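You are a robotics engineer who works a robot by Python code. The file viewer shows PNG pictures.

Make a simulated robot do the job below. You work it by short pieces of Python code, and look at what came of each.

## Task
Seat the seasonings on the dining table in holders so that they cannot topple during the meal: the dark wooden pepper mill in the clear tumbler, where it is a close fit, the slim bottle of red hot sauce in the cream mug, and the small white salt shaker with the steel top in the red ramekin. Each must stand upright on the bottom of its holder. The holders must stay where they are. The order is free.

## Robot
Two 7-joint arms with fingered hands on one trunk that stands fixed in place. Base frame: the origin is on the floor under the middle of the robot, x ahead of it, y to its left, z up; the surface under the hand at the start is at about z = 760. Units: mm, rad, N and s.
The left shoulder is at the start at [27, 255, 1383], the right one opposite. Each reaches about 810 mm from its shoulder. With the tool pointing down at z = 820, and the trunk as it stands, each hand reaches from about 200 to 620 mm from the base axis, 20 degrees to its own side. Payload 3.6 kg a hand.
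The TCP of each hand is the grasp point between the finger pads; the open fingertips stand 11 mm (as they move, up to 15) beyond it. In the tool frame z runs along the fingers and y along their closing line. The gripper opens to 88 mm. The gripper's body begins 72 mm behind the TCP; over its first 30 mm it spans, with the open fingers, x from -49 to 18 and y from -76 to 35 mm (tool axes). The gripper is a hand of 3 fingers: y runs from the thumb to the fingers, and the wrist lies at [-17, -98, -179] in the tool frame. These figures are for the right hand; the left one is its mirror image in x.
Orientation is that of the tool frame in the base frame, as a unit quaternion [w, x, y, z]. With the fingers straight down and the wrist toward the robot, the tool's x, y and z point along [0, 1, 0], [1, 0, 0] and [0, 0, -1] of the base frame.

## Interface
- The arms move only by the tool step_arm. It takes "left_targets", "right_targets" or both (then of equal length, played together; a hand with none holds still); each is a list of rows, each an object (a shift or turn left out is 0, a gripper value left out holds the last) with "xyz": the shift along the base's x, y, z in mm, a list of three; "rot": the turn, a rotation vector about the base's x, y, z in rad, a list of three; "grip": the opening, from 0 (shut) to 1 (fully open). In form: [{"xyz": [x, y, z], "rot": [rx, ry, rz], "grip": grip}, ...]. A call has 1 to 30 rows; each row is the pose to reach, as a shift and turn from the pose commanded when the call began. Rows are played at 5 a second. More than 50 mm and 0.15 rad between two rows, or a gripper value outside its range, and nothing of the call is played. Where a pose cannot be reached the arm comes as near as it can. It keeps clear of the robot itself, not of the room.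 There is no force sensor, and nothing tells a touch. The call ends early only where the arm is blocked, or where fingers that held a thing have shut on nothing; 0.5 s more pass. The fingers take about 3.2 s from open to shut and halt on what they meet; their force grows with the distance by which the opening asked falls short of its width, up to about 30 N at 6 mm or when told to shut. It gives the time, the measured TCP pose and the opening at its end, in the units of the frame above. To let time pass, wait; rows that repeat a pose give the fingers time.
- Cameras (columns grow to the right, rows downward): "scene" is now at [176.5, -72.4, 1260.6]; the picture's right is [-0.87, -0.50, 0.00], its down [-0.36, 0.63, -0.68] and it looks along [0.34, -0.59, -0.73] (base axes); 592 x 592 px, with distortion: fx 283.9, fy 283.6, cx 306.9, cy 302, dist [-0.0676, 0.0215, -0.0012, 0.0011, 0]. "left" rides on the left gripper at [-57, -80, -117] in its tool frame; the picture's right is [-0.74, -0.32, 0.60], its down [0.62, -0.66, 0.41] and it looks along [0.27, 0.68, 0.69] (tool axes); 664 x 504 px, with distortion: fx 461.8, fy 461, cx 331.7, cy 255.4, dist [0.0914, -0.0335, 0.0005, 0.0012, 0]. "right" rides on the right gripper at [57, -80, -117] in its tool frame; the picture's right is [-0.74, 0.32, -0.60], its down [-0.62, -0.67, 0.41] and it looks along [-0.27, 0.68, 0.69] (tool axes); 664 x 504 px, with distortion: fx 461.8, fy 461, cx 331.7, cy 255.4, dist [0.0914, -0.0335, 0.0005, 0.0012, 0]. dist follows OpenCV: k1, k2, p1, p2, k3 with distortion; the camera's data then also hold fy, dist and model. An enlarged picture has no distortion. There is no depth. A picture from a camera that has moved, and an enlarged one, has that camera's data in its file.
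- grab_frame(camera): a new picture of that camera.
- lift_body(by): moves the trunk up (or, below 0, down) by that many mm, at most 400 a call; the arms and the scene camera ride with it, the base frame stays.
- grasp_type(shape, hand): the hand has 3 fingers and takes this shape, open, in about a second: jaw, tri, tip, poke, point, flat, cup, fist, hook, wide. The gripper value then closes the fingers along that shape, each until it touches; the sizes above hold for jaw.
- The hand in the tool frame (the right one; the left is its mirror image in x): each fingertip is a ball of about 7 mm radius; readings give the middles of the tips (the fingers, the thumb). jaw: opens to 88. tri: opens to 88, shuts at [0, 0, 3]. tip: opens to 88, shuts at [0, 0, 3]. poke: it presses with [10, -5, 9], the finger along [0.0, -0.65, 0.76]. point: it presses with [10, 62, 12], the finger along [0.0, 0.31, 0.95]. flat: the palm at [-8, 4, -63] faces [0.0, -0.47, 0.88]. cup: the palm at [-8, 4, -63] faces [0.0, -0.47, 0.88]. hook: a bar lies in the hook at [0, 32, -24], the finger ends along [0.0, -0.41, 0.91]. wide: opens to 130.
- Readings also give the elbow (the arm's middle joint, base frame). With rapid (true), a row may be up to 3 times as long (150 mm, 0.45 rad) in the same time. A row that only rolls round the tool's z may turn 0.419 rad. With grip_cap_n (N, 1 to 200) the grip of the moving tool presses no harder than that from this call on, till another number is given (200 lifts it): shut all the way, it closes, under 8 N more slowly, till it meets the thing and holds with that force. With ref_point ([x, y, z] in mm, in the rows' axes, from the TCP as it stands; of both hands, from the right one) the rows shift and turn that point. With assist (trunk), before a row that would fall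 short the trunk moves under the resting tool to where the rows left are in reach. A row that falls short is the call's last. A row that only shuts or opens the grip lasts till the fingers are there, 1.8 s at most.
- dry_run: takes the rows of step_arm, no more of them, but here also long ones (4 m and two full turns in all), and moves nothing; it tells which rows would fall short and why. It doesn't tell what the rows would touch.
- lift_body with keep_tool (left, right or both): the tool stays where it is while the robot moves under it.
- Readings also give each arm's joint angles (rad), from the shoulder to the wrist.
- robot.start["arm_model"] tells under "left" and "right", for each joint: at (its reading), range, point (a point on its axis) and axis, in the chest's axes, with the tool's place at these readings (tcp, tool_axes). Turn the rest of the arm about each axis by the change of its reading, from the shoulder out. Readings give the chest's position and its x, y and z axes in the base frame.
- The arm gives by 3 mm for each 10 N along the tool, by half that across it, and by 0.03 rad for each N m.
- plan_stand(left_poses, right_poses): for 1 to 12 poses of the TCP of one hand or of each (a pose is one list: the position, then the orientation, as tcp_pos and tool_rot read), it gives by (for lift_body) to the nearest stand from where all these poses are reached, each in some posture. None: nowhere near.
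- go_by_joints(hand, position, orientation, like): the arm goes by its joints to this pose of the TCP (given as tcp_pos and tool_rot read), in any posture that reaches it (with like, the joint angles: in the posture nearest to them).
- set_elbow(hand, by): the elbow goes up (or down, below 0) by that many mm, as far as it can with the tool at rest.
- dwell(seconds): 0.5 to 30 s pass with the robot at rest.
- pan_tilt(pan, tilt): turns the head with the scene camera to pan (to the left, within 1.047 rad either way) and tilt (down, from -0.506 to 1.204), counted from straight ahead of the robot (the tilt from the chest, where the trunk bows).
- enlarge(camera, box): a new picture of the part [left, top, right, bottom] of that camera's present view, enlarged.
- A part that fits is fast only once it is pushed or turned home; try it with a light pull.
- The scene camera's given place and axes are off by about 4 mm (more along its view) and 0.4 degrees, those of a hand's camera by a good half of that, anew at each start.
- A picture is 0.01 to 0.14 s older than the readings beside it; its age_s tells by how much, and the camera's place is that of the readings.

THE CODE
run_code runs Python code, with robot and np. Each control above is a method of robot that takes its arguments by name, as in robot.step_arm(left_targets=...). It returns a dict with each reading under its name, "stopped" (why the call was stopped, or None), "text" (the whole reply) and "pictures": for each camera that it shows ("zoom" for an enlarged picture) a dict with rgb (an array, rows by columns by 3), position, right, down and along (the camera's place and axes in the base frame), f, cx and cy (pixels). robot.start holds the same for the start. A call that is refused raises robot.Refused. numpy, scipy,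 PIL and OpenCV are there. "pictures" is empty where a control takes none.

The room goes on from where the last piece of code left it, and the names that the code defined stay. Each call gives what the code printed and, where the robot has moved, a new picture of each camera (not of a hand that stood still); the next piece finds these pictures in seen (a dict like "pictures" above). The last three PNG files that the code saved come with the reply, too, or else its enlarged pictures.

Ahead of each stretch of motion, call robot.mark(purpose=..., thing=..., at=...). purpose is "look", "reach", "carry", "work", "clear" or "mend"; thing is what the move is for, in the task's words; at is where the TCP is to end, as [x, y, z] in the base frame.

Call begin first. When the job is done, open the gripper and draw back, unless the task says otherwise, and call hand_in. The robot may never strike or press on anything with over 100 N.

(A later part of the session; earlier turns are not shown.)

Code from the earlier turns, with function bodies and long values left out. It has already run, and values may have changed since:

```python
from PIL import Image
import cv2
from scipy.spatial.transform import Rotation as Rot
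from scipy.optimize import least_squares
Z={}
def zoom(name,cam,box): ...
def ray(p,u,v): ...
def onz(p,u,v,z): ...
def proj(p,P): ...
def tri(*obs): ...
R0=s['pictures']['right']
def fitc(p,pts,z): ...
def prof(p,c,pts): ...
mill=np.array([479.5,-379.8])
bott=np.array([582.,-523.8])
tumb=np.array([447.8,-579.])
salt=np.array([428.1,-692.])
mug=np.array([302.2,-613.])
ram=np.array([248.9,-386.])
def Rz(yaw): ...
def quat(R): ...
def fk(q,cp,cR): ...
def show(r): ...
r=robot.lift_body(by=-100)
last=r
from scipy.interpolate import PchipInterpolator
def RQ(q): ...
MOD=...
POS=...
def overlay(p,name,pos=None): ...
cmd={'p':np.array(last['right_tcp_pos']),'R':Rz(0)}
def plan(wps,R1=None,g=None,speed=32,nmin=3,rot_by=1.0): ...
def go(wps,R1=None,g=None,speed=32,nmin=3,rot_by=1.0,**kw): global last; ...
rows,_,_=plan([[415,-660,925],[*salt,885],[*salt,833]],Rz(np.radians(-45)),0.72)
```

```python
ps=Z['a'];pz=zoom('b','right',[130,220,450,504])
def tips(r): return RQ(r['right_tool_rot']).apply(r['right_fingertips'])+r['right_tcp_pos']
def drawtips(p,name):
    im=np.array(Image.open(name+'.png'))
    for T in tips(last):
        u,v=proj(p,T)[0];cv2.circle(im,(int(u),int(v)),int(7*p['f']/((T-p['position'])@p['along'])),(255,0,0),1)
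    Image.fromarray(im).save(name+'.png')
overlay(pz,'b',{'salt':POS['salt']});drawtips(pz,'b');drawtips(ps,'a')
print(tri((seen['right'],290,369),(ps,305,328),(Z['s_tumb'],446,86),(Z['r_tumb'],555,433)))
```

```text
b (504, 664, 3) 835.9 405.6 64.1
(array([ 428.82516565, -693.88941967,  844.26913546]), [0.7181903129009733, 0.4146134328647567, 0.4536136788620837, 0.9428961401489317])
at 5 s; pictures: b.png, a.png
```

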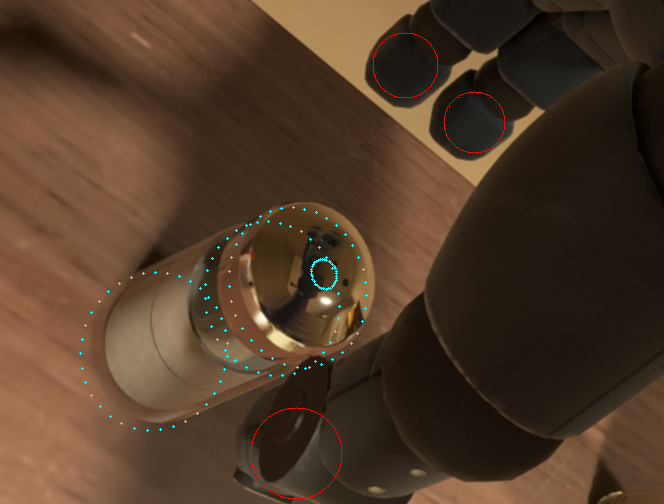

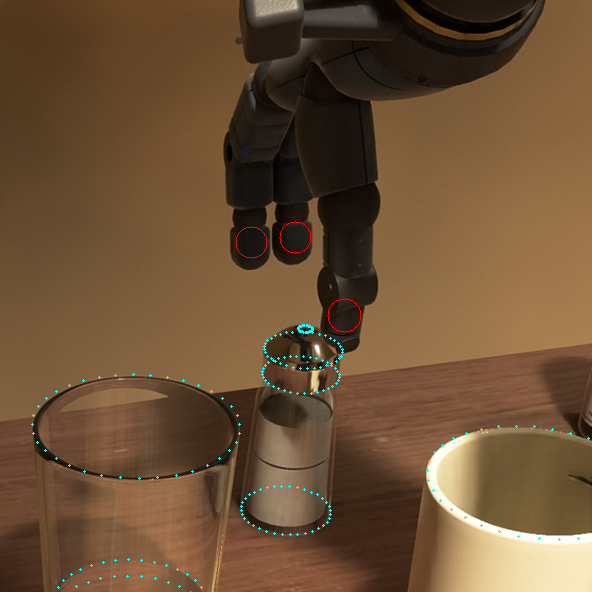

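```python
salt=np.array([428.9,-693.6]);POS['salt']=[*salt,760.5]
robot.mark(purpose='reach',thing='small white salt shaker with the steel top',at=[429,-694,832])
go([[427.5,-694.2,832.5]],speed=20,g=0.6)
def grip(g,**kw):
    global last
    last=robot.step_arm(right_targets=[{'grip':g}],**kw);show(last)
grip(0,grip_cap_n=12)
pz=zoom('b','right',[170,190,490,474]);overlay(pz,'b',{'salt':POS['salt']});drawtips(pz,'b')
ps=zoom('a','scene',[305,160,385,240]);overlay(ps,'a');drawtips(ps,'a')
```

```text
stopped None
clock 6.4
right_tcp_pos [427.8, -692.7, 835.3]
right_tool_rot [0.0, 0.923, 0.386, 0.0]
right_finger_gap 53.6
right_fingertips [[9.6, 34.0, 4.8], [-9.9, 33.7, 3.1], [0.0, -34.9, 2.9]]
right_joint angles [0.225, 0.826, 0.103, 0.997, 0.541, -0.805, 0.415]
right_elbow [106.5, -485.9, 1080.3]
chest position [23.1, -2.0, 1282.5]
left_tcp_pos [343.7, -64.1, 946.5]
cmd [ 427.5 -694.2  832.5] rot err [0.     0.     0.0068]
stopped None
clock 8.3
right_tcp_pos [428.3, -692.9, 833.5]
right_tool_rot [0.0, 0.923, 0.386, 0.0]
right_finger_gap 26.0
right_fingertips [[9.6, 18.6, 2.8], [-10.0, 18.8, 3.2], [0.6, -22.9, 2.3]]
right_joint angles [0.225, 0.824, 0.103, 0.997, 0.541, -0.805, 0.415]
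right_elbow [106.5, -485.9, 1080.3]
chest position [23.2, -2.1, 1282.5]
left_tcp_pos [343.8, -64.1, 946.6]
b (504, 664, 3) 831.0 335.3 117.5
a (592, 592, 3) 2037.3 18.1 1038.3
at 8 s; pictures: scene, right, b.png, a.png
```

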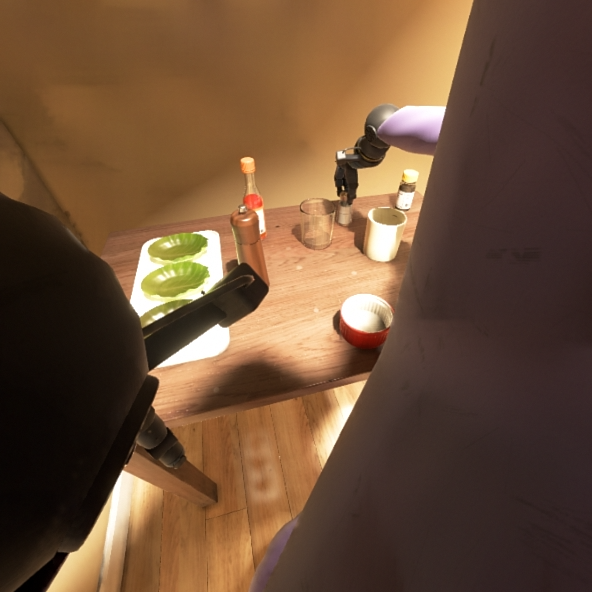

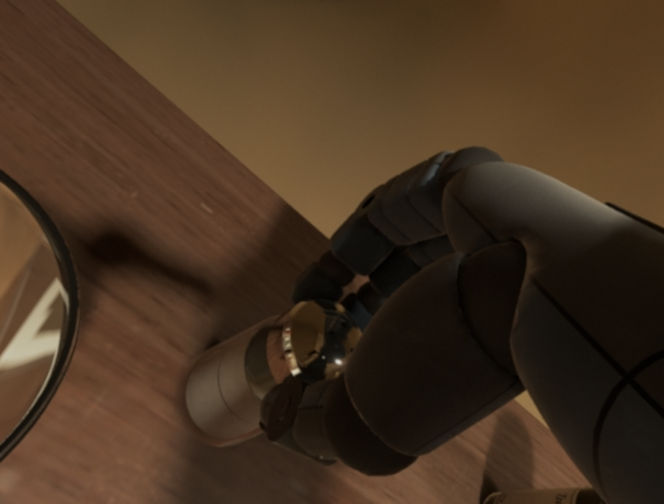

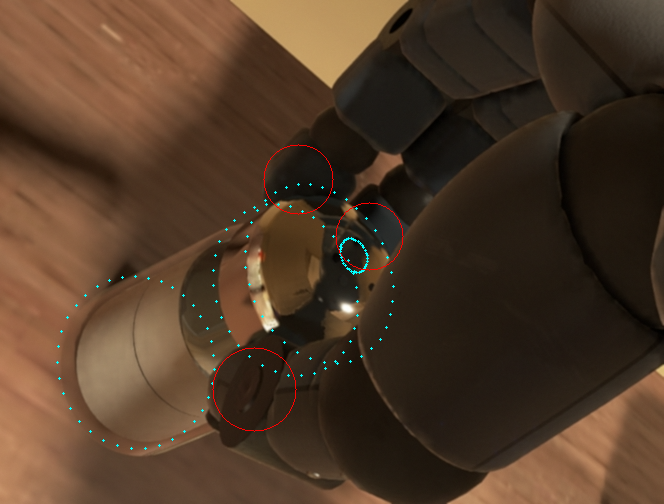

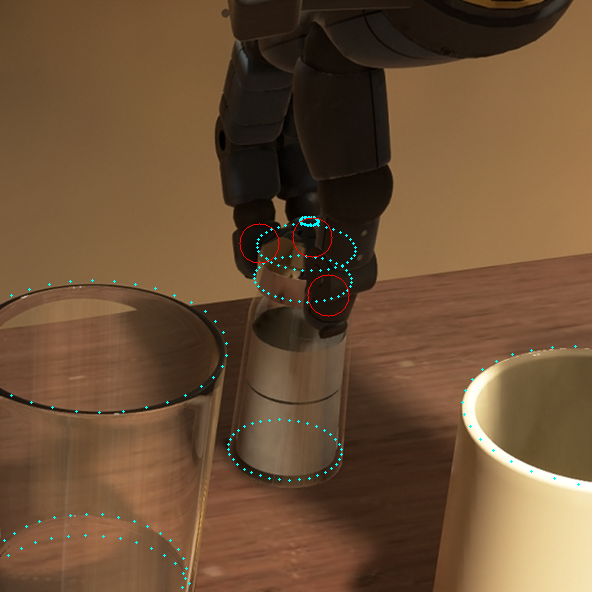

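```python
robot.mark(purpose='carry',thing='small white salt shaker with the steel top',at=[249,-386,839])
go([[425,-689,905],[385,-615,950],[310,-490,942],[*ram,897]],Rz(np.radians(0)),rot_by=0.95)
r=robot.grab_frame(camera='right');print(r.keys())
tp=np.array(last['right_tcp_pos']);pos={'salt':tp+[-1.5,0,-73],'ram':POS['ram']}
overlay(r['pictures']['right'],'b',pos)
ps=zoom('a','scene',[310,225,440,355]);overlay(ps,'a',pos)
```

```text
stopped None
clock 12.6
right_tcp_pos [247.3, -385.9, 900.0]
right_tool_rot [-0.002, 0.707, 0.707, 0.001]
right_finger_gap 25.8
right_fingertips [[9.7, 17.0, 3.0], [-9.5, 18.0, 2.9], [0.2, -23.3, 3.0]]
right_joint angles [-0.812, 0.564, 0.417, 2.405, 0.559, -0.97, 0.204]
right_elbow [-139.6, -432.9, 1094.9]
chest position [23.1, -2.1, 1282.6]
left_tcp_pos [343.8, -64.1, 946.5]
cmd [ 248.9 -386.   897. ] rot err [0.0042 0.0014 0.    ]
dict_keys(['stopped', 'text', 'taken', 'pictures'])
a (592, 592, 3) 1270.1 -13.6 350.3
at 13 s; pictures: scene, right, b.png, a.png
```

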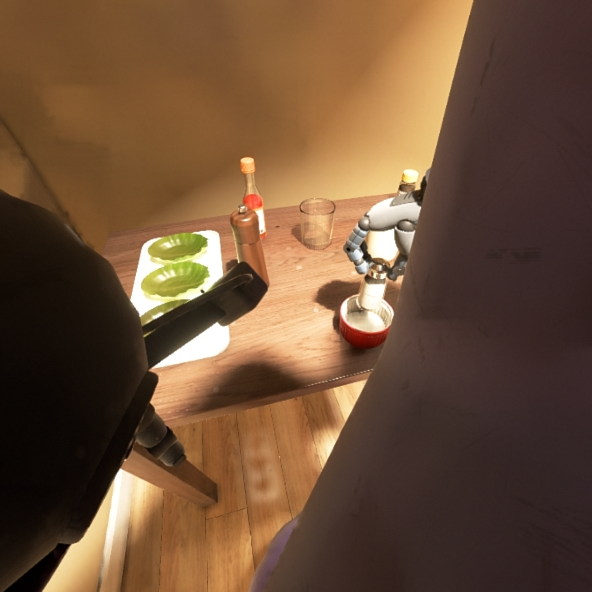

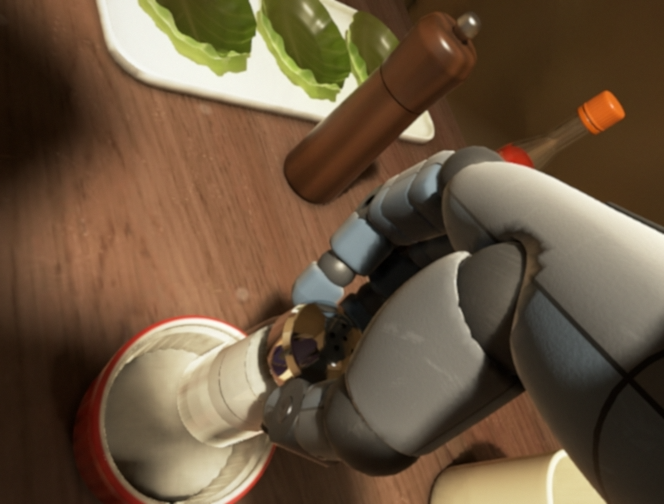

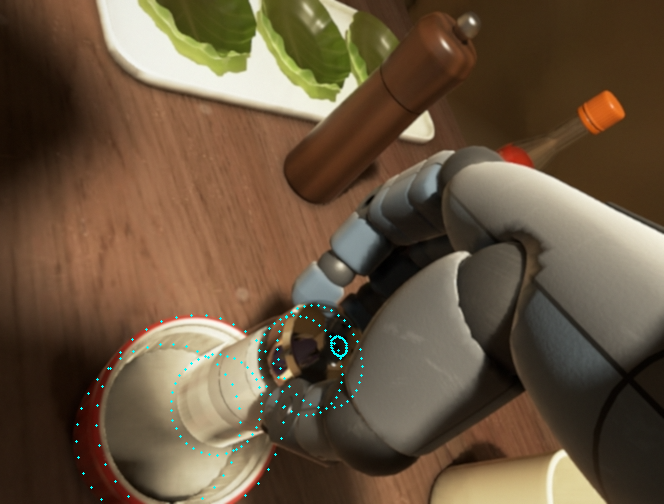

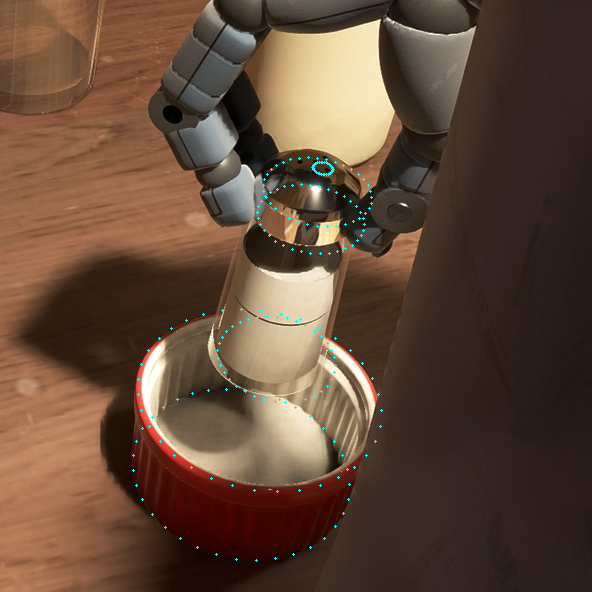

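```python
Rc_t=Rz(0).as_matrix().T@np.array([R0['right'],R0['down'],R0['along']]).T
def tcp_from(p):
    R=np.array([p['right'],p['down'],p['along']]).T@Rc_t.T
    return p['position']-R@np.array([57.4,-79.7,-116.6]),Rot.from_matrix(R)
print(tcp_from(seen['right'])[0],tcp_from(R0)[0])
for z in (802,805,808):print('rim',z,fitc(ps,[(139,395),(150,355),(180,329),(355,355),(377,410),(360,462),(320,485),(270,490),(210,476),(160,440)],z))
for z in (764,767,770):print('floor',z,fitc(ps,[(163,412),(185,395),(215,388),(290,403),(320,428),(340,460)],z))
Rram=seen['right']
overlay(zoom('b','right',[260,0,640,290]),'b')
overlay(zoom('c','right',[60,290,370,504]),'c',{'ram':POS['ram']})
```

```text
[ 247.54633465 -386.77836131  902.94803172] [ 335.49476562 -463.59811428 1064.5214458 ]
rim 802 (array([ 248.9, -388.5,   43.6]), 0.97)
rim 805 (array([ 248.3, -385.8,   43.2]), 0.96)
rim 808 (array([ 247.8, -383.2,   42.8]), 0.95)
floor 764 (array([ 249.4, -387.4,   38.2]), 0.59)
floor 767 (array([ 248.9, -385. ,   37.9]), 0.58)
floor 770 (array([ 248.4, -382.5,   37.6]), 0.58)
b (504, 664, 3) 819.1 131.2 442.9
c (504, 664, 3) 1010.8 580.3 -43.1
at 13 s; pictures: b.png, c.png
```

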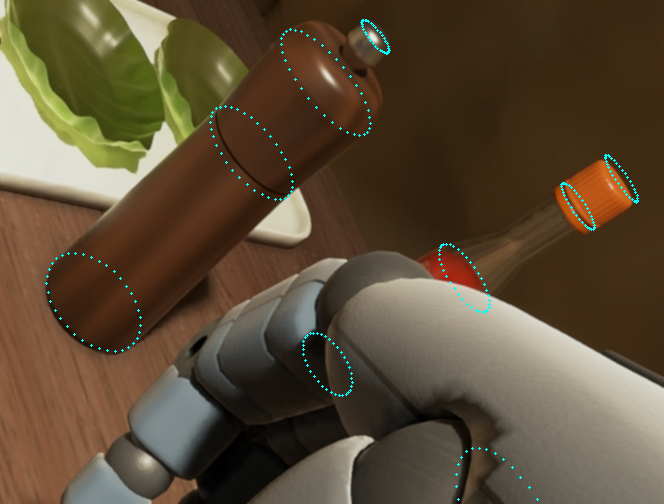

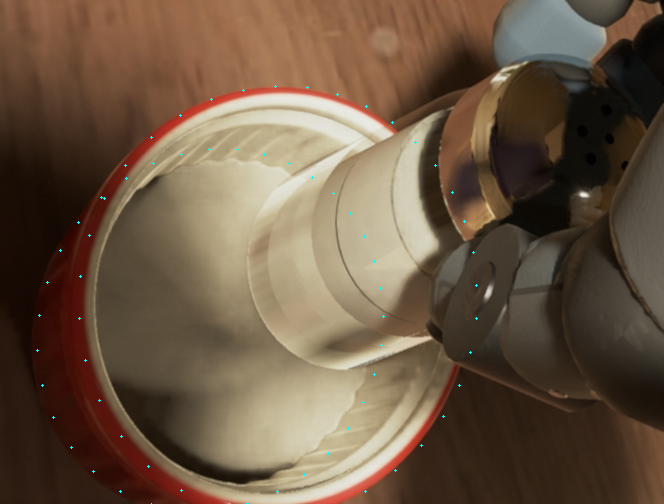

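```python
def fit3(obs,c0,r0,fixr=False):
    def res(x):
        rr=r0 if fixr else x[3]
        return np.concatenate([np.linalg.norm(np.array([onz(p,u,v,x[2])[:2] for u,v in pts])-x[:2],axis=1)-rr for p,pts in obs])
    r=least_squares(res,[*c0]+([] if fixr else [r0]));return r.x.round(1),round(float(np.abs(r.fun).max()),2)
print('salt base',fit3([(Z['c'],[(248,270),(262,205),(265,325),(300,357),(345,369)]),(ps,[(208,340),(218,372),(245,392),(285,396),(315,382)])],[248,-386,828],20.5))
print('floor',fit3([(Z['c'],[(165,172),(215,160),(255,162),(290,175),(365,375),(345,415),(310,455),(280,470)]),(ps,[(163,412),(185,395),(215,388),(290,403),(320,428),(340,460)])],[248,-386,766],38))
```

```text
salt base (array([ 249.7, -386.7,  826.5,   20.6]), 0.34)
floor (array([ 248.8, -386. ,  766.2,   37.7]), 0.83)
at 13 s; pictures: none, as the robot has not moved
```

```python
robot.mark(purpose='carry',thing='small white salt shaker with the steel top',at=[248,-386,839])
go([cmd['p']+[0,0,-60.5]],speed=14)
pz=zoom('c','right',[60,230,420,504]);print(tcp_from(pz)[0])
pos={'salt':[249.5,-386.5,766.2],'ram':POS['ram']};overlay(pz,'c',pos)
ps=zoom('a','scene',[310,235,440,365]);overlay(ps,'a',pos)
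```

```text
stopped None
clock 14.2
right_tcp_pos [249.0, -384.1, 840.5]
right_tool_rot [0.001, 0.707, 0.707, 0.0]
right_finger_gap 25.8
right_fingertips [[9.7, 17.0, 3.0], [-9.5, 18.0, 2.9], [0.2, -23.3, 3.0]]
right_joint angles [-0.75, 0.508, 0.283, 2.227, 0.468, -0.826, 0.145]
right_elbow [-131.4, -413.1, 1075.4]
chest position [23.0, -1.8, 1282.7]
left_tcp_pos [343.7, -63.9, 946.6]
cmd [ 248.9 -386.   836.5] rot err [-0.0014 -0.0014  0.    ]
c (504, 664, 3) 868.4 498.5 47.7
[ 249.18821807 -384.78697596  841.82687026]
a (592, 592, 3) 1270.1 -13.6 304.4
at 14 s; pictures: scene, right, c.png, a.png
```

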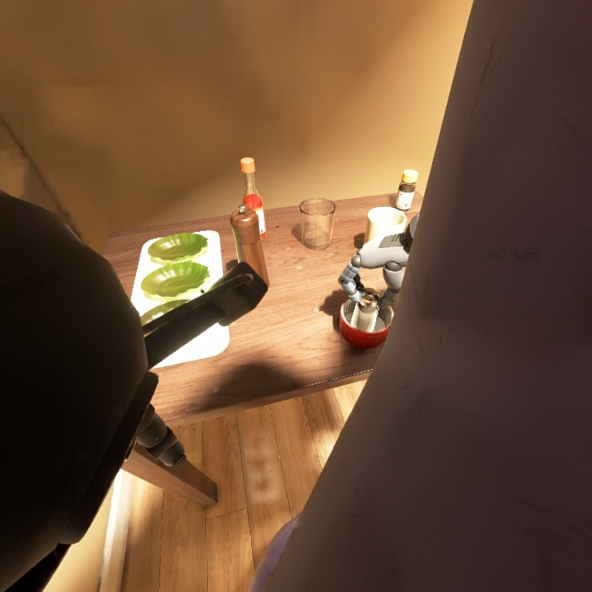

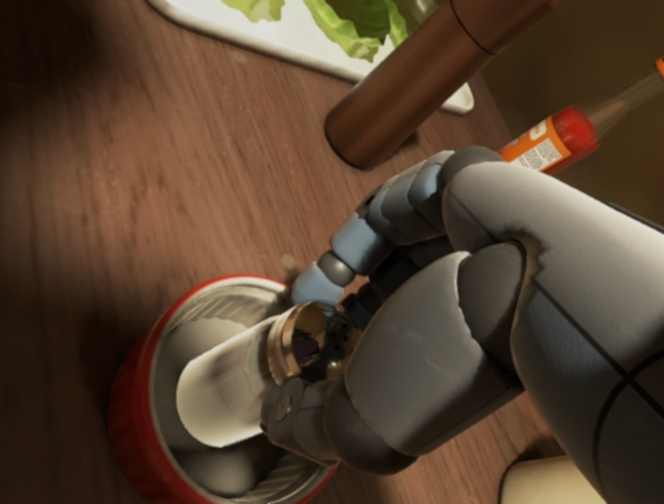

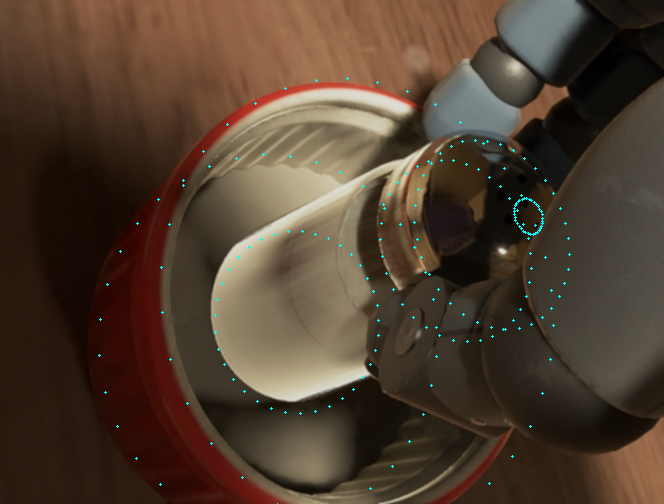

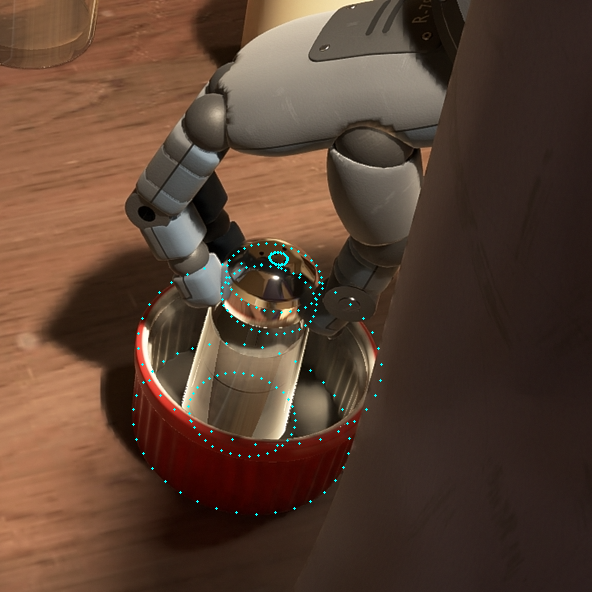

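```python
robot.mark(purpose='clear',thing='small white salt shaker with the steel top',at=[249,-385,839])
last=robot.step_arm(right_targets=[{'xyz':[0,0,-1]},{'xyz':[0,0,-1],'grip':0.62}]);cmd['p']=cmd['p']+[0,0,-1];show(last)
assert last['right_finger_gap']>48
robot.mark(purpose='reach',thing='dark wooden pepper mill',at=[480,-380,896])
go([[252,-386,895],[320,-384,958],[410,-382,978],[479.5,-380.5,968]],Rz(np.radians(-15)),g=lambda x:0.62 if x<0.12 else 0.85)
POS['salt']=[250,-385,766.2]
pz=zoom('c','right',[90,200,490,504]);print(tcp_from(pz)[0]);overlay(pz,'c',{'mill':POS['mill']});drawtips(pz,'c')
overlay(zoom('b','scene',[320,265,410,355]),'b')
ps=zoom('a','scene',[170,140,330,300]);overlay(ps,'a');drawtips(ps,'a')
```

```text
stopped None
clock 15.6
right_tcp_pos [248.2, -384.3, 839.5]
right_tool_rot [0.0, 0.707, 0.707, 0.0]
right_finger_gap 55.0
right_fingertips [[10.5, 35.4, 5.2], [-10.0, 35.4, 4.8], [0.8, -36.3, 2.9]]
right_joint angles [-0.75, 0.508, 0.281, 2.22, 0.468, -0.82, 0.141]
right_elbow [-131.4, -413.1, 1075.4]
chest position [23.0, -2.0, 1282.6]
left_tcp_pos [343.7, -64.1, 946.6]
stopped None
clock 18.7
right_tcp_pos [480.0, -379.7, 971.8]
right_tool_rot [-0.001, 0.791, 0.611, 0.0]
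right_finger_gap 76.1
right_fingertips [[11.0, 44.8, 3.2], [-10.7, 45.1, 4.2], [-0.8, -45.9, 2.8]]
right_joint angles [0.264, 0.642, -0.086, 1.967, 0.396, -1.482, 0.524]
right_elbow [121.1, -440.3, 1041.4]
chest position [22.1, -1.2, 1283.1]
left_tcp_pos [343.6, -64.0, 946.5]
cmd [ 479.5 -380.5  968. ] rot err [0.0016 0.0012 0.0064]
c (504, 664, 3) 779.9 399.8 93.5
[ 479.23254648 -380.5226174   973.12725132]
b (592, 592, 3) 1846.1 -85.2 242.7
a (592, 592, 3) 1015.9 507.5 598.9
at 19 s; pictures: scene, right, c.png, b.png, a.png
```

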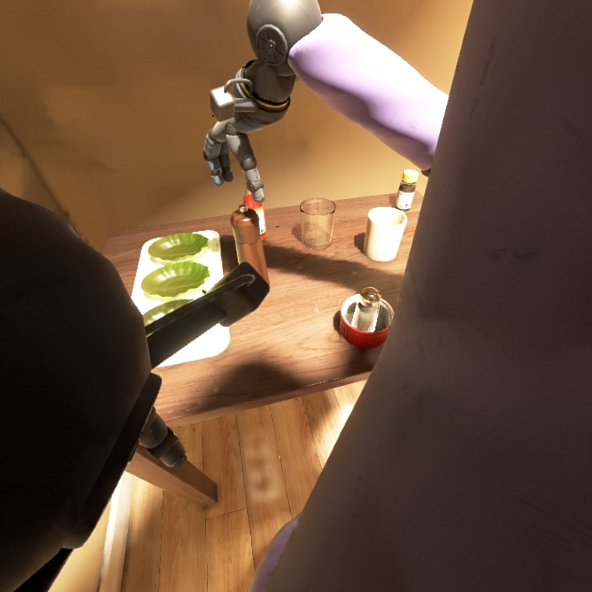

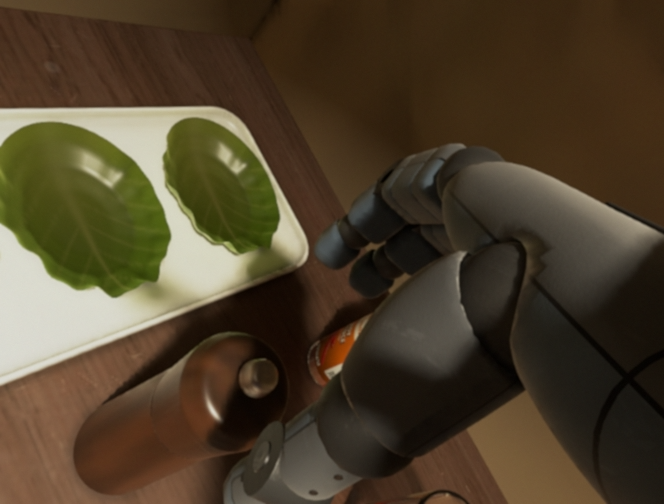

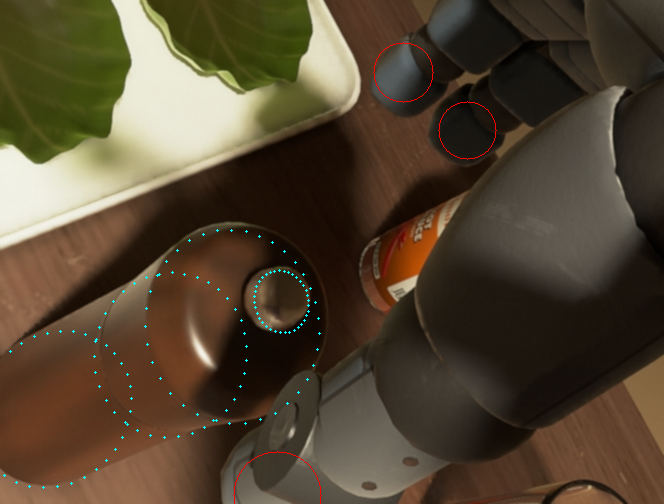

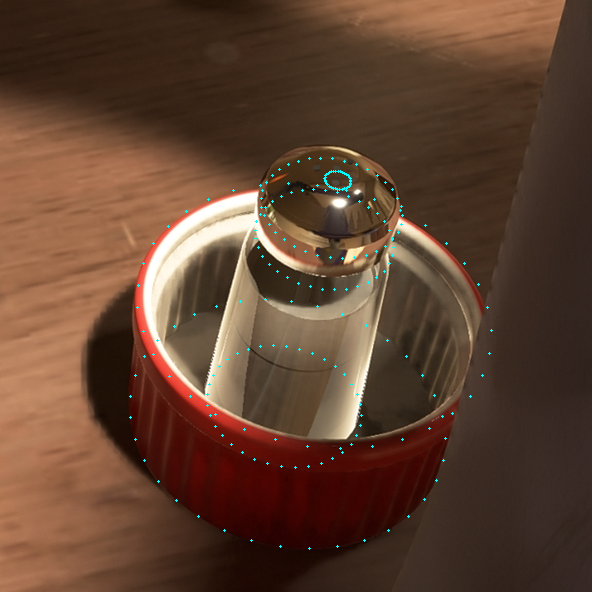

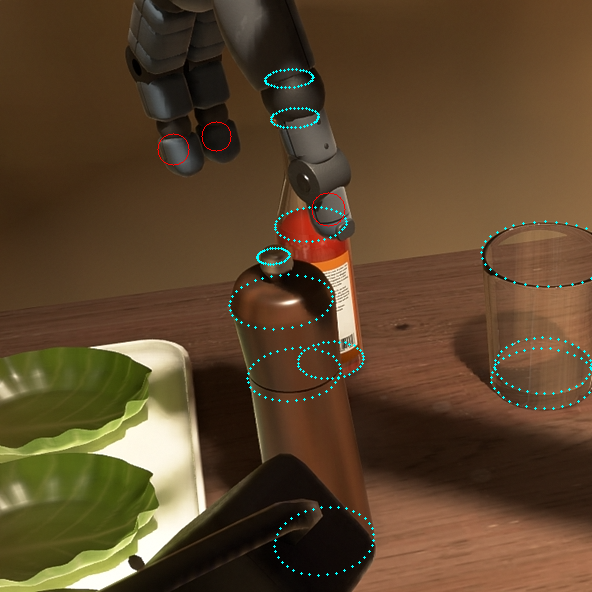

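```python
robot.mark(purpose='reach',thing='dark wooden pepper mill',at=[480,-379,897])
go([[479.6,-380.0,893]],speed=24)
grip(0,grip_cap_n=18)
pz=zoom('c','right',[90,200,490,504]);print(tcp_from(pz)[0]);overlay(pz,'c',{'mill':POS['mill']});drawtips(pz,'c');Gm=pz
ps=zoom('a','scene',[170,140,330,300]);overlay(ps,'a');drawtips(ps,'a')
```

```text
stopped None
clock 20.2
right_tcp_pos [478.1, -377.7, 894.2]
right_tool_rot [-0.001, 0.791, 0.611, 0.001]
right_finger_gap 76.1
right_fingertips [[11.0, 44.8, 3.2], [-10.7, 45.1, 4.2], [-0.8, -45.9, 2.8]]
right_joint angles [0.161, 0.586, -0.122, 1.833, 0.304, -1.257, 0.517]
right_elbow [97.3, -425.0, 1023.8]
chest position [22.0, -1.0, 1283.1]
left_tcp_pos [343.8, -64.0, 946.6]
cmd [ 479.6 -380.   893. ] rot err [ 0.0028 -0.0004  0.0064]
stopped None
clock 22.5
right_tcp_pos [478.5, -377.8, 894.0]
right_tool_rot [-0.001, 0.791, 0.611, 0.001]
right_finger_gap 37.2
right_fingertips [[9.7, 24.5, 3.4], [-10.0, 24.1, 3.0], [0.6, -29.4, 2.0]]
right_joint angles [0.161, 0.585, -0.122, 1.831, 0.304, -1.257, 0.517]
right_elbow [97.3, -425.0, 1023.8]
chest position [22.1, -1.1, 1283.1]
left_tcp_pos [343.8, -64.0, 946.5]
c (504, 664, 3) 779.9 399.8 93.5
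[ 477.15963999 -378.38574812  894.9562907 ]
a (592, 592, 3) 1015.9 507.5 598.9
at 23 s; pictures: scene, right, c.png, a.png
```

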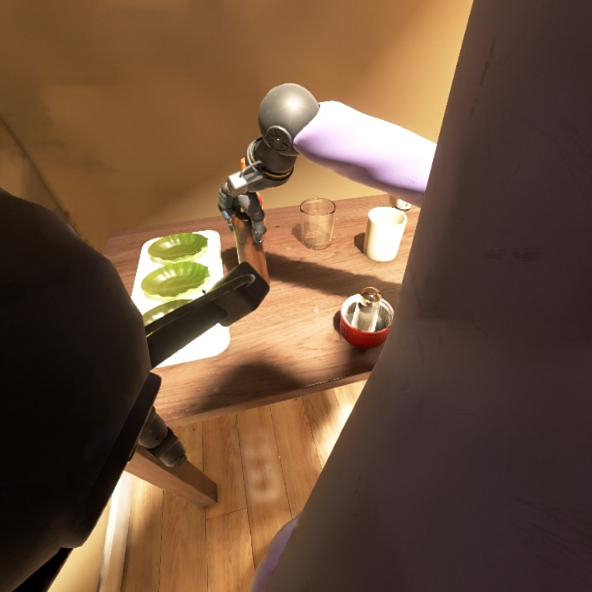

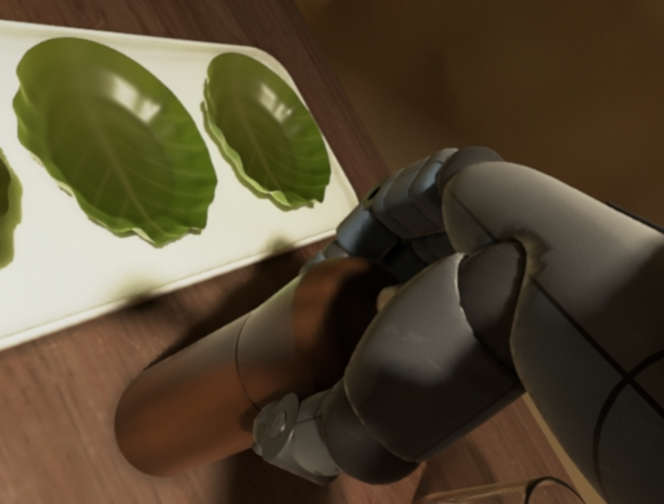

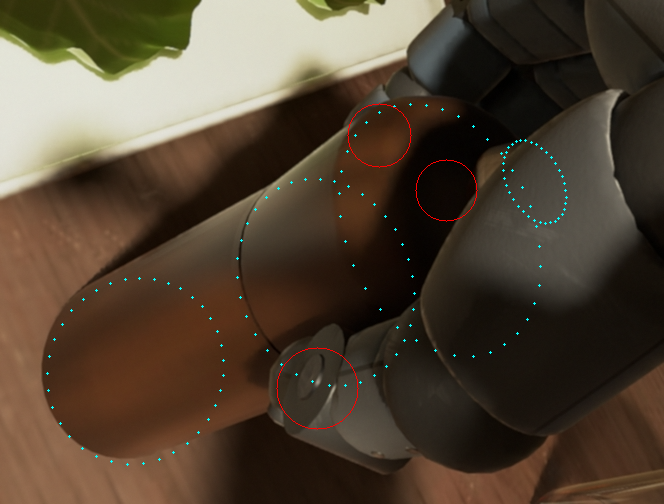

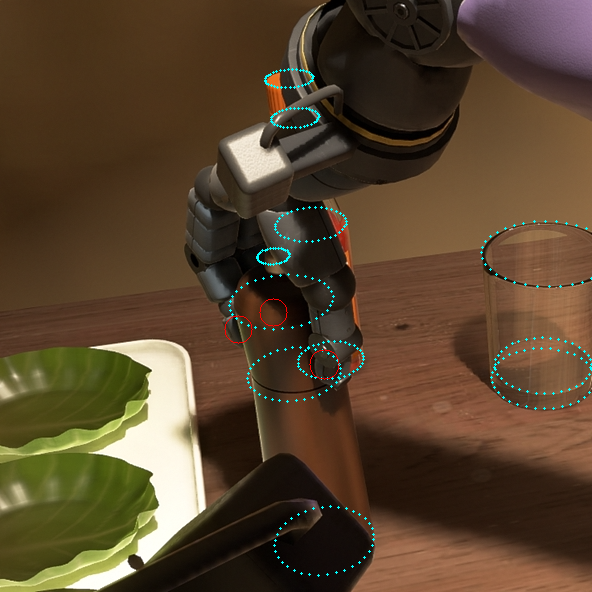

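```python
robot.mark(purpose='carry',thing='dark wooden pepper mill',at=[448,-580,904])
go([[478,-390,950],[464,-480,1012],[448.5,-581,1003]],Rz(np.radians(-25)),speed=26)
pz=zoom('c','right',[30,280,330,504]);print(tcp_from(pz)[0])
ps=zoom('a','scene',[250,100,380,260])
tp=np.array(last['right_tcp_pos']);overlay(ps,'b',{'tumb':POS['tumb'],'mill':tp+[0,0,-133.5]})
```

```text
stopped None
clock 26.0
right_tcp_pos [447.6, -579.4, 1005.0]
right_tool_rot [0.0, 0.844, 0.537, -0.001]
right_finger_gap 35.3
right_fingertips [[10.0, 24.6, 2.7], [-10.6, 24.3, 2.8], [0.3, -29.0, 3.2]]
right_joint angles [0.131, 0.857, 0.332, 1.703, 0.654, -1.368, 0.293]
right_elbow [85.8, -497.1, 1089.2]
chest position [22.0, -3.0, 1281.7]
left_tcp_pos [343.8, -64.0, 946.4]
cmd [ 448.5 -581.  1003. ] rot err [-0.0011  0.0017 -0.0012]
c (504, 664, 3) 1052.0 667.7 -52.1
[ 446.47243107 -579.55731007 1006.1330173 ]
a (592, 592, 3) 1010.5 266.9 741.8
at 26 s; pictures: scene, right, c.png, a.png, b.png
```

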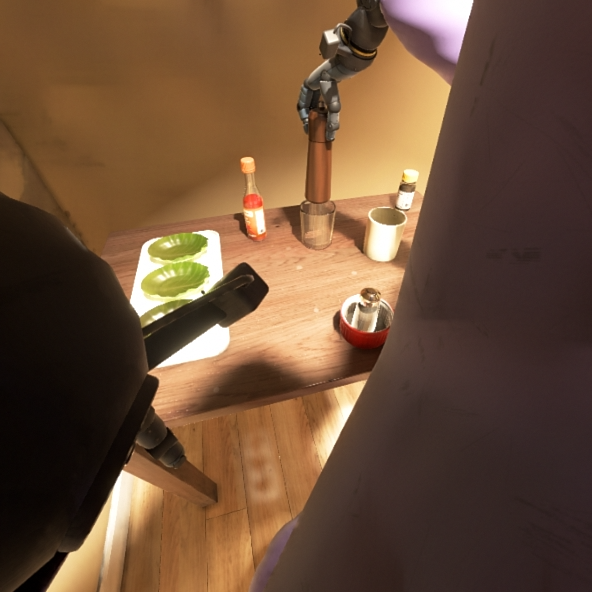

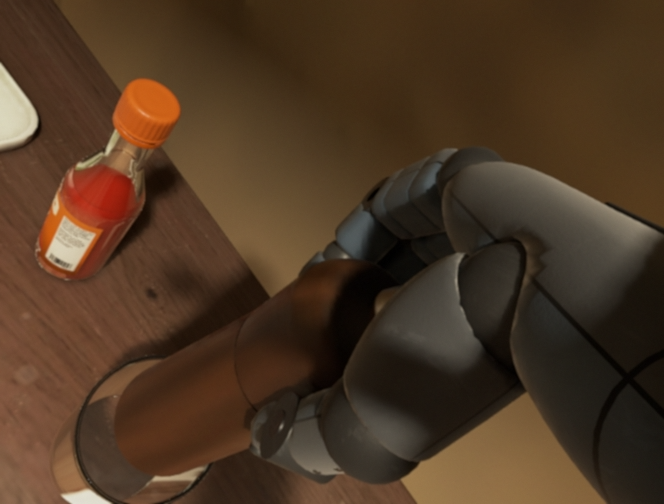

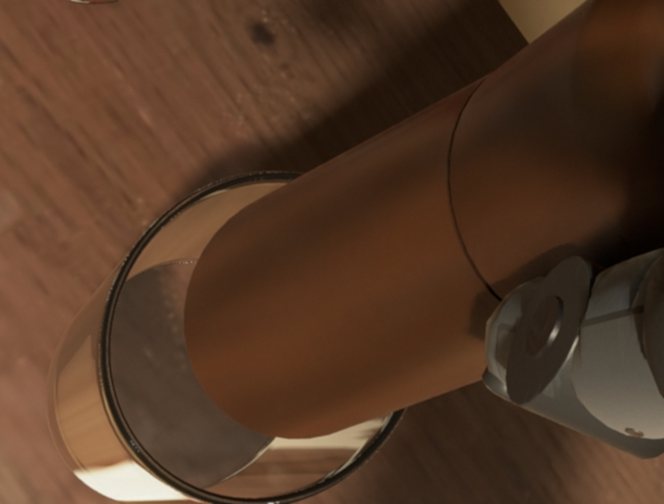

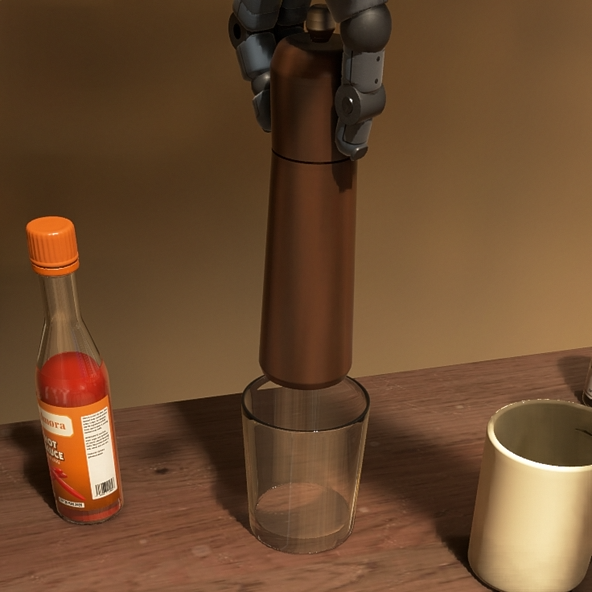

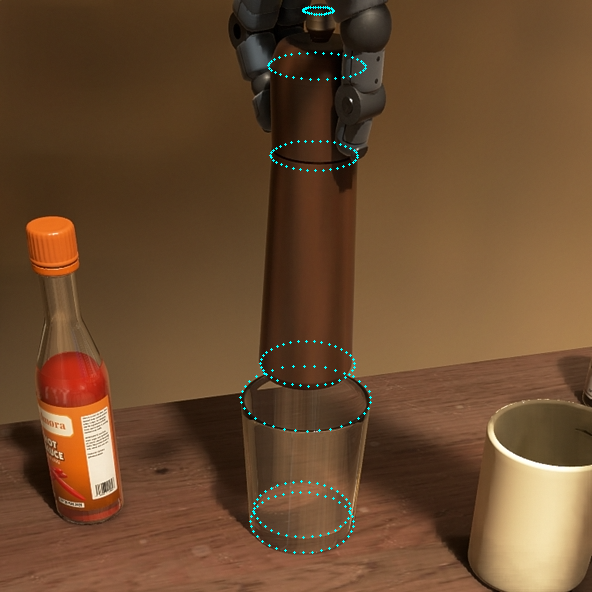

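```python
mb=fit3([(pz,[(215,230),(192,275),(184,320),(193,368),(225,413),(270,435),(310,438)]),(ps,[(260,364),(267,377),(285,386),(308,389),(332,386),(348,375)])],[448,-580,871],27.7);print('mill base',mb)
sm=fit3([(pz,[(483,80),(460,115),(449,170),(454,225),(474,268),(497,296)]),(ps,[(273,153),(285,159),(300,162),(320,163),(340,162)])],[448,-580,982],22.2);print('seam',sm)
tr=fit3([(pz,[(300,173),(250,173),(190,193),(135,245),(104,310),(100,380),(125,448),(180,494),(330,489),(380,450),(403,412)]),(ps,[(241,400),(250,381),(262,375),(355,379),(371,402),(360,421),(335,430),(305,432),(275,428),(250,417)])],[448,-580,850],39.4);print('rim',tr)
print('tumb base',fit3([(pz,[(55,340),(47,385),(52,430),(75,475),(115,498)]),(ps,[(251,528),(265,545),(300,554),(335,547),(352,532)])],[448,-580,760],34.6))
pb=zoom('b','right',[10,60,310,290]);overlay(pb,'b',{'bott':POS['bott']})
pa=zoom('a','scene',[205,150,300,245]);overlay(pa,'a',{'bott':POS['bott']})
```

```text
mill base (array([ 449.1, -579.7,  868.7,   27. ]), 1.5)
seam (array([ 448.4, -582.9,  985.2,   24.6]), 0.94)
rim (array([ 448.2, -579.9,  848.4,   39.7]), 1.53)
tumb base (array([ 448.5, -579.9,  758.4,   34.9]), 1.22)
b (504, 664, 3) 1023.4 700.8 427.4
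a (592, 592, 3) 1701.4 630.3 934.3
at 26 s; pictures: b.png, a.png
```

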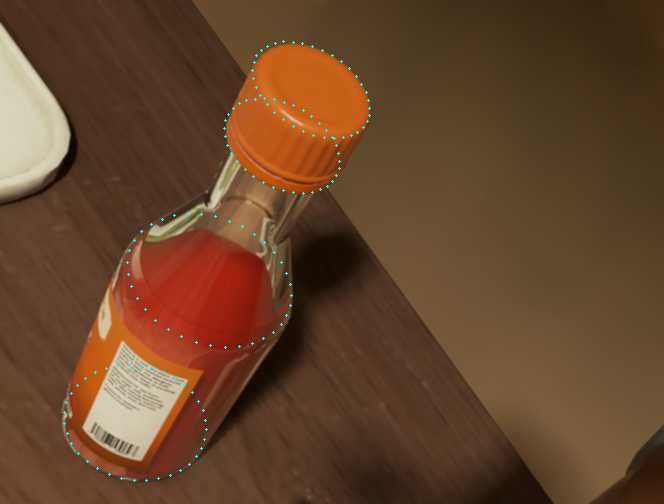

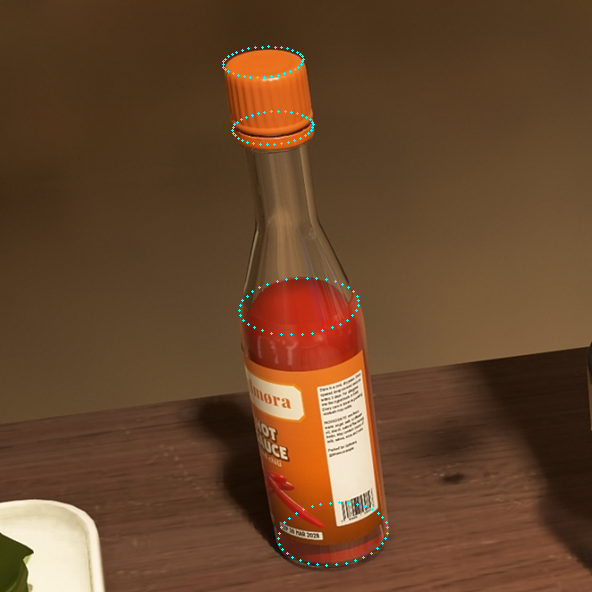

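```python
robot.mark(purpose='carry',thing='dark wooden pepper mill',at=[447,-580,903])
want=np.array([446.9,-579.6,903.0])
go([cmd['p']+[-0.5,-0.8,-78]],speed=15)
e=want-np.array(last['right_tcp_pos']);print(e)
assert np.abs(e[:2]).max()<4 and -30<e[2]<-18
go([cmd['p']+e*[0.7,0.7,1]],speed=8)
pz=zoom('c','right',[30,250,370,504]);print(tcp_from(pz)[0])
pos={'tumb':POS['tumb'],'mill':[448,-579.5,770]}
overlay(pz,'c',pos)
ps=zoom('a','scene',[275,170,360,255]);overlay(ps,'b',pos)
```

```text
stopped None
clock 27.8
right_tcp_pos [448.3, -579.1, 926.2]
right_tool_rot [0.0, 0.844, 0.537, -0.001]
right_finger_gap 34.9
right_fingertips [[10.1, 24.1, 3.8], [-10.9, 24.0, 4.1], [0.3, -29.0, 3.2]]
right_joint angles [0.08, 0.763, 0.283, 1.585, 0.581, -1.175, 0.253]
right_elbow [73.4, -478.2, 1063.7]
chest position [21.9, -3.0, 1281.7]
left_tcp_pos [343.8, -64.1, 946.5]
cmd [ 448.  -581.8  925. ] rot err [-0.0011  0.0017 -0.0012]
[ -1.4  -0.5 -23.2]
stopped None
clock 29.0
right_tcp_pos [448.9, -580.3, 906.5]
right_tool_rot [0.0, 0.844, 0.537, 0.0]
right_finger_gap 34.9
right_fingertips [[10.2, 24.9, 4.1], [-10.9, 24.0, 4.1], [0.3, -29.0, 3.2]]
right_joint angles [0.079, 0.738, 0.265, 1.538, 0.565, -1.115, 0.237]
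right_elbow [72.8, -469.6, 1056.4]
chest position [21.9, -1.6, 1283.1]
left_tcp_pos [343.7, -63.7, 946.5]
cmd [ 447.02 -582.15  901.8 ] rot err [ 0.      0.     -0.0012]
c (504, 664, 3) 925.4 587.3 13.9
[ 447.31234668 -580.98842775  905.20019567]
a (592, 592, 3) 1933.0 222.9 912.4
at 29 s; pictures: scene, right, c.png, a.png, b.png
```

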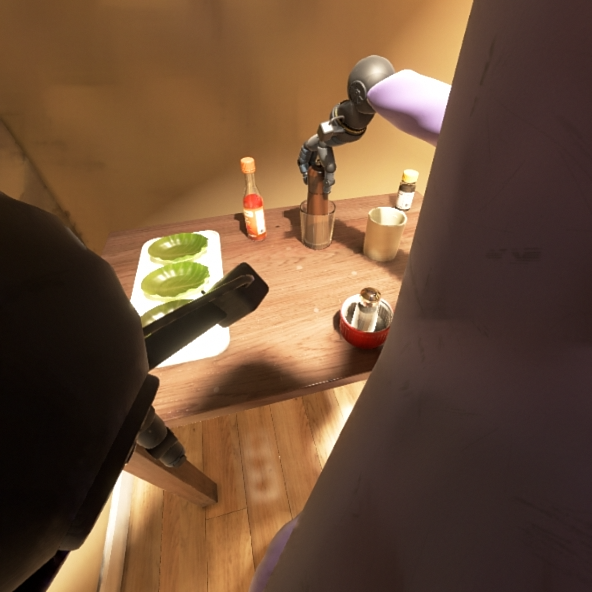

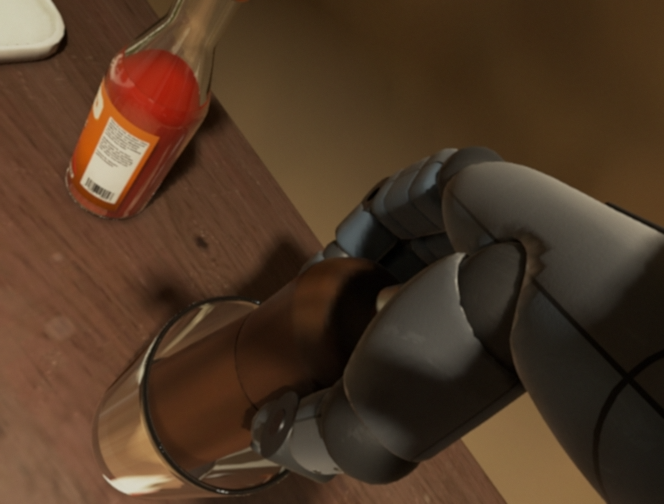

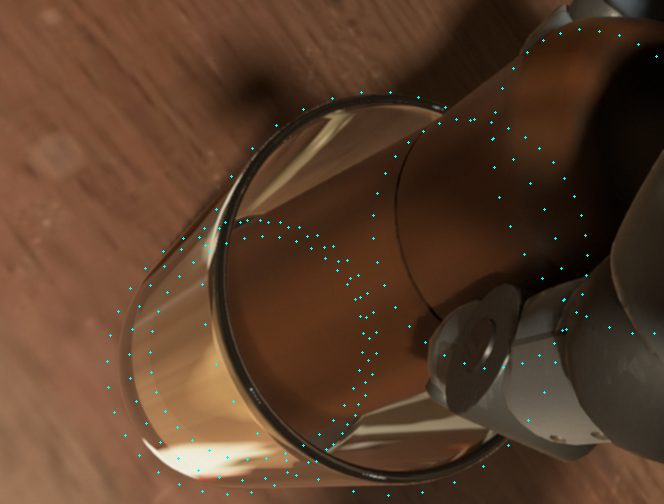

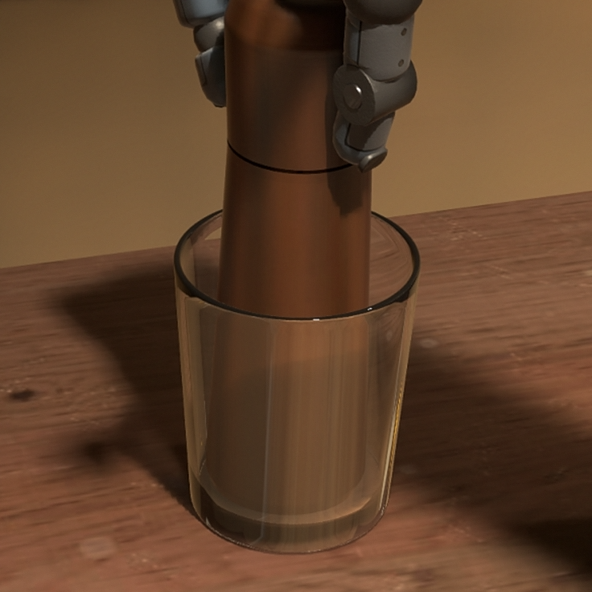

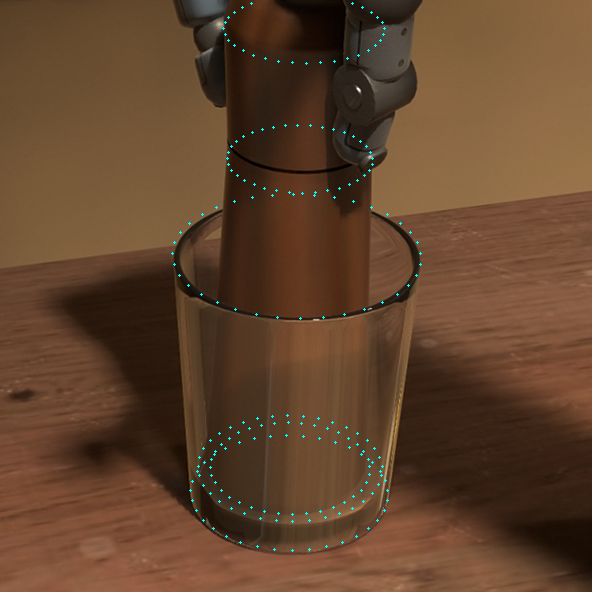

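```python
robot.mark(purpose='carry',thing='dark wooden pepper mill',at=[448,-580,903])
last=robot.step_arm(right_targets=[{'xyz':[0,0,-2.5]}]);cmd['p']=cmd['p']+[0,0,-2.5];print(last['right_tcp_pos'])
robot.mark(purpose='clear',thing='dark wooden pepper mill',at=[448,-580,903])
grip(0.82)
assert last['right_finger_gap']>66
robot.mark(purpose='reach',thing='slim bottle of red hot sauce',at=[582,-524,930])
c=cmd['p']
go([[c[0],c[1],950],[c[0]+12,c[1]+5,985],[520,-551,994],[581.5,-525.5,968]],Rz(np.radians(-20)),g=lambda x:0.82 if x<0.45 else 0.62,speed=26)
POS['mill']=[448,-580,769.5];MOD['mill']=[(0,27.7),(115.5,22.2),(150,23.3),(172,7)]
pz=zoom('c','right',[90,200,490,504]);print(tcp_from(pz)[0]);overlay(pz,'c',{'bott':POS['bott']});drawtips(pz,'c')
overlay(zoom('b','scene',[265,150,370,255]),'b')
ps=zoom('a','scene',[175,105,320,250]);overlay(ps,'a');drawtips(ps,'a')
```

```text
[449.0, -580.1, 906.3]
stopped None
clock 30.6
right_tcp_pos [447.8, -579.6, 902.5]
right_tool_rot [0.001, 0.844, 0.537, -0.001]
right_finger_gap 74.7
right_fingertips [[10.3, 44.0, 3.9], [-9.9, 43.7, 4.3], [0.2, -45.5, 3.4]]
right_joint angles [0.075, 0.733, 0.264, 1.532, 0.562, -1.107, 0.236]
right_elbow [70.5, -469.6, 1056.1]
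chest position [22.0, -1.9, 1283.0]
left_tcp_pos [343.7, -64.1, 946.6]
stopped None
clock 33.3
right_tcp_pos [582.2, -522.7, 970.1]
right_tool_rot [-0.001, 0.819, 0.573, -0.001]
right_finger_gap 56.5
right_fingertips [[9.6, 35.1, 3.5], [-9.5, 34.8, 4.4], [-0.3, -35.3, 2.5]]
right_joint angles [0.656, 0.667, -0.091, 1.227, 0.492, -1.213, 0.208]
right_elbow [204.0, -449.1, 1094.6]
chest position [22.6, -2.0, 1282.2]
left_tcp_pos [344.1, -64.2, 946.4]
cmd [ 581.5 -525.5  968. ] rot err [ 0.0005  0.0028 -0.0008]
c (504, 664, 3) 779.9 399.8 93.5
[ 580.77618791 -524.36929737  969.71825274]
b (592, 592, 3) 1557.0 237.1 850.1
a (592, 592, 3) 1101.2 536.6 794.2
at 33 s; pictures: scene, right, c.png, b.png, a.png
```

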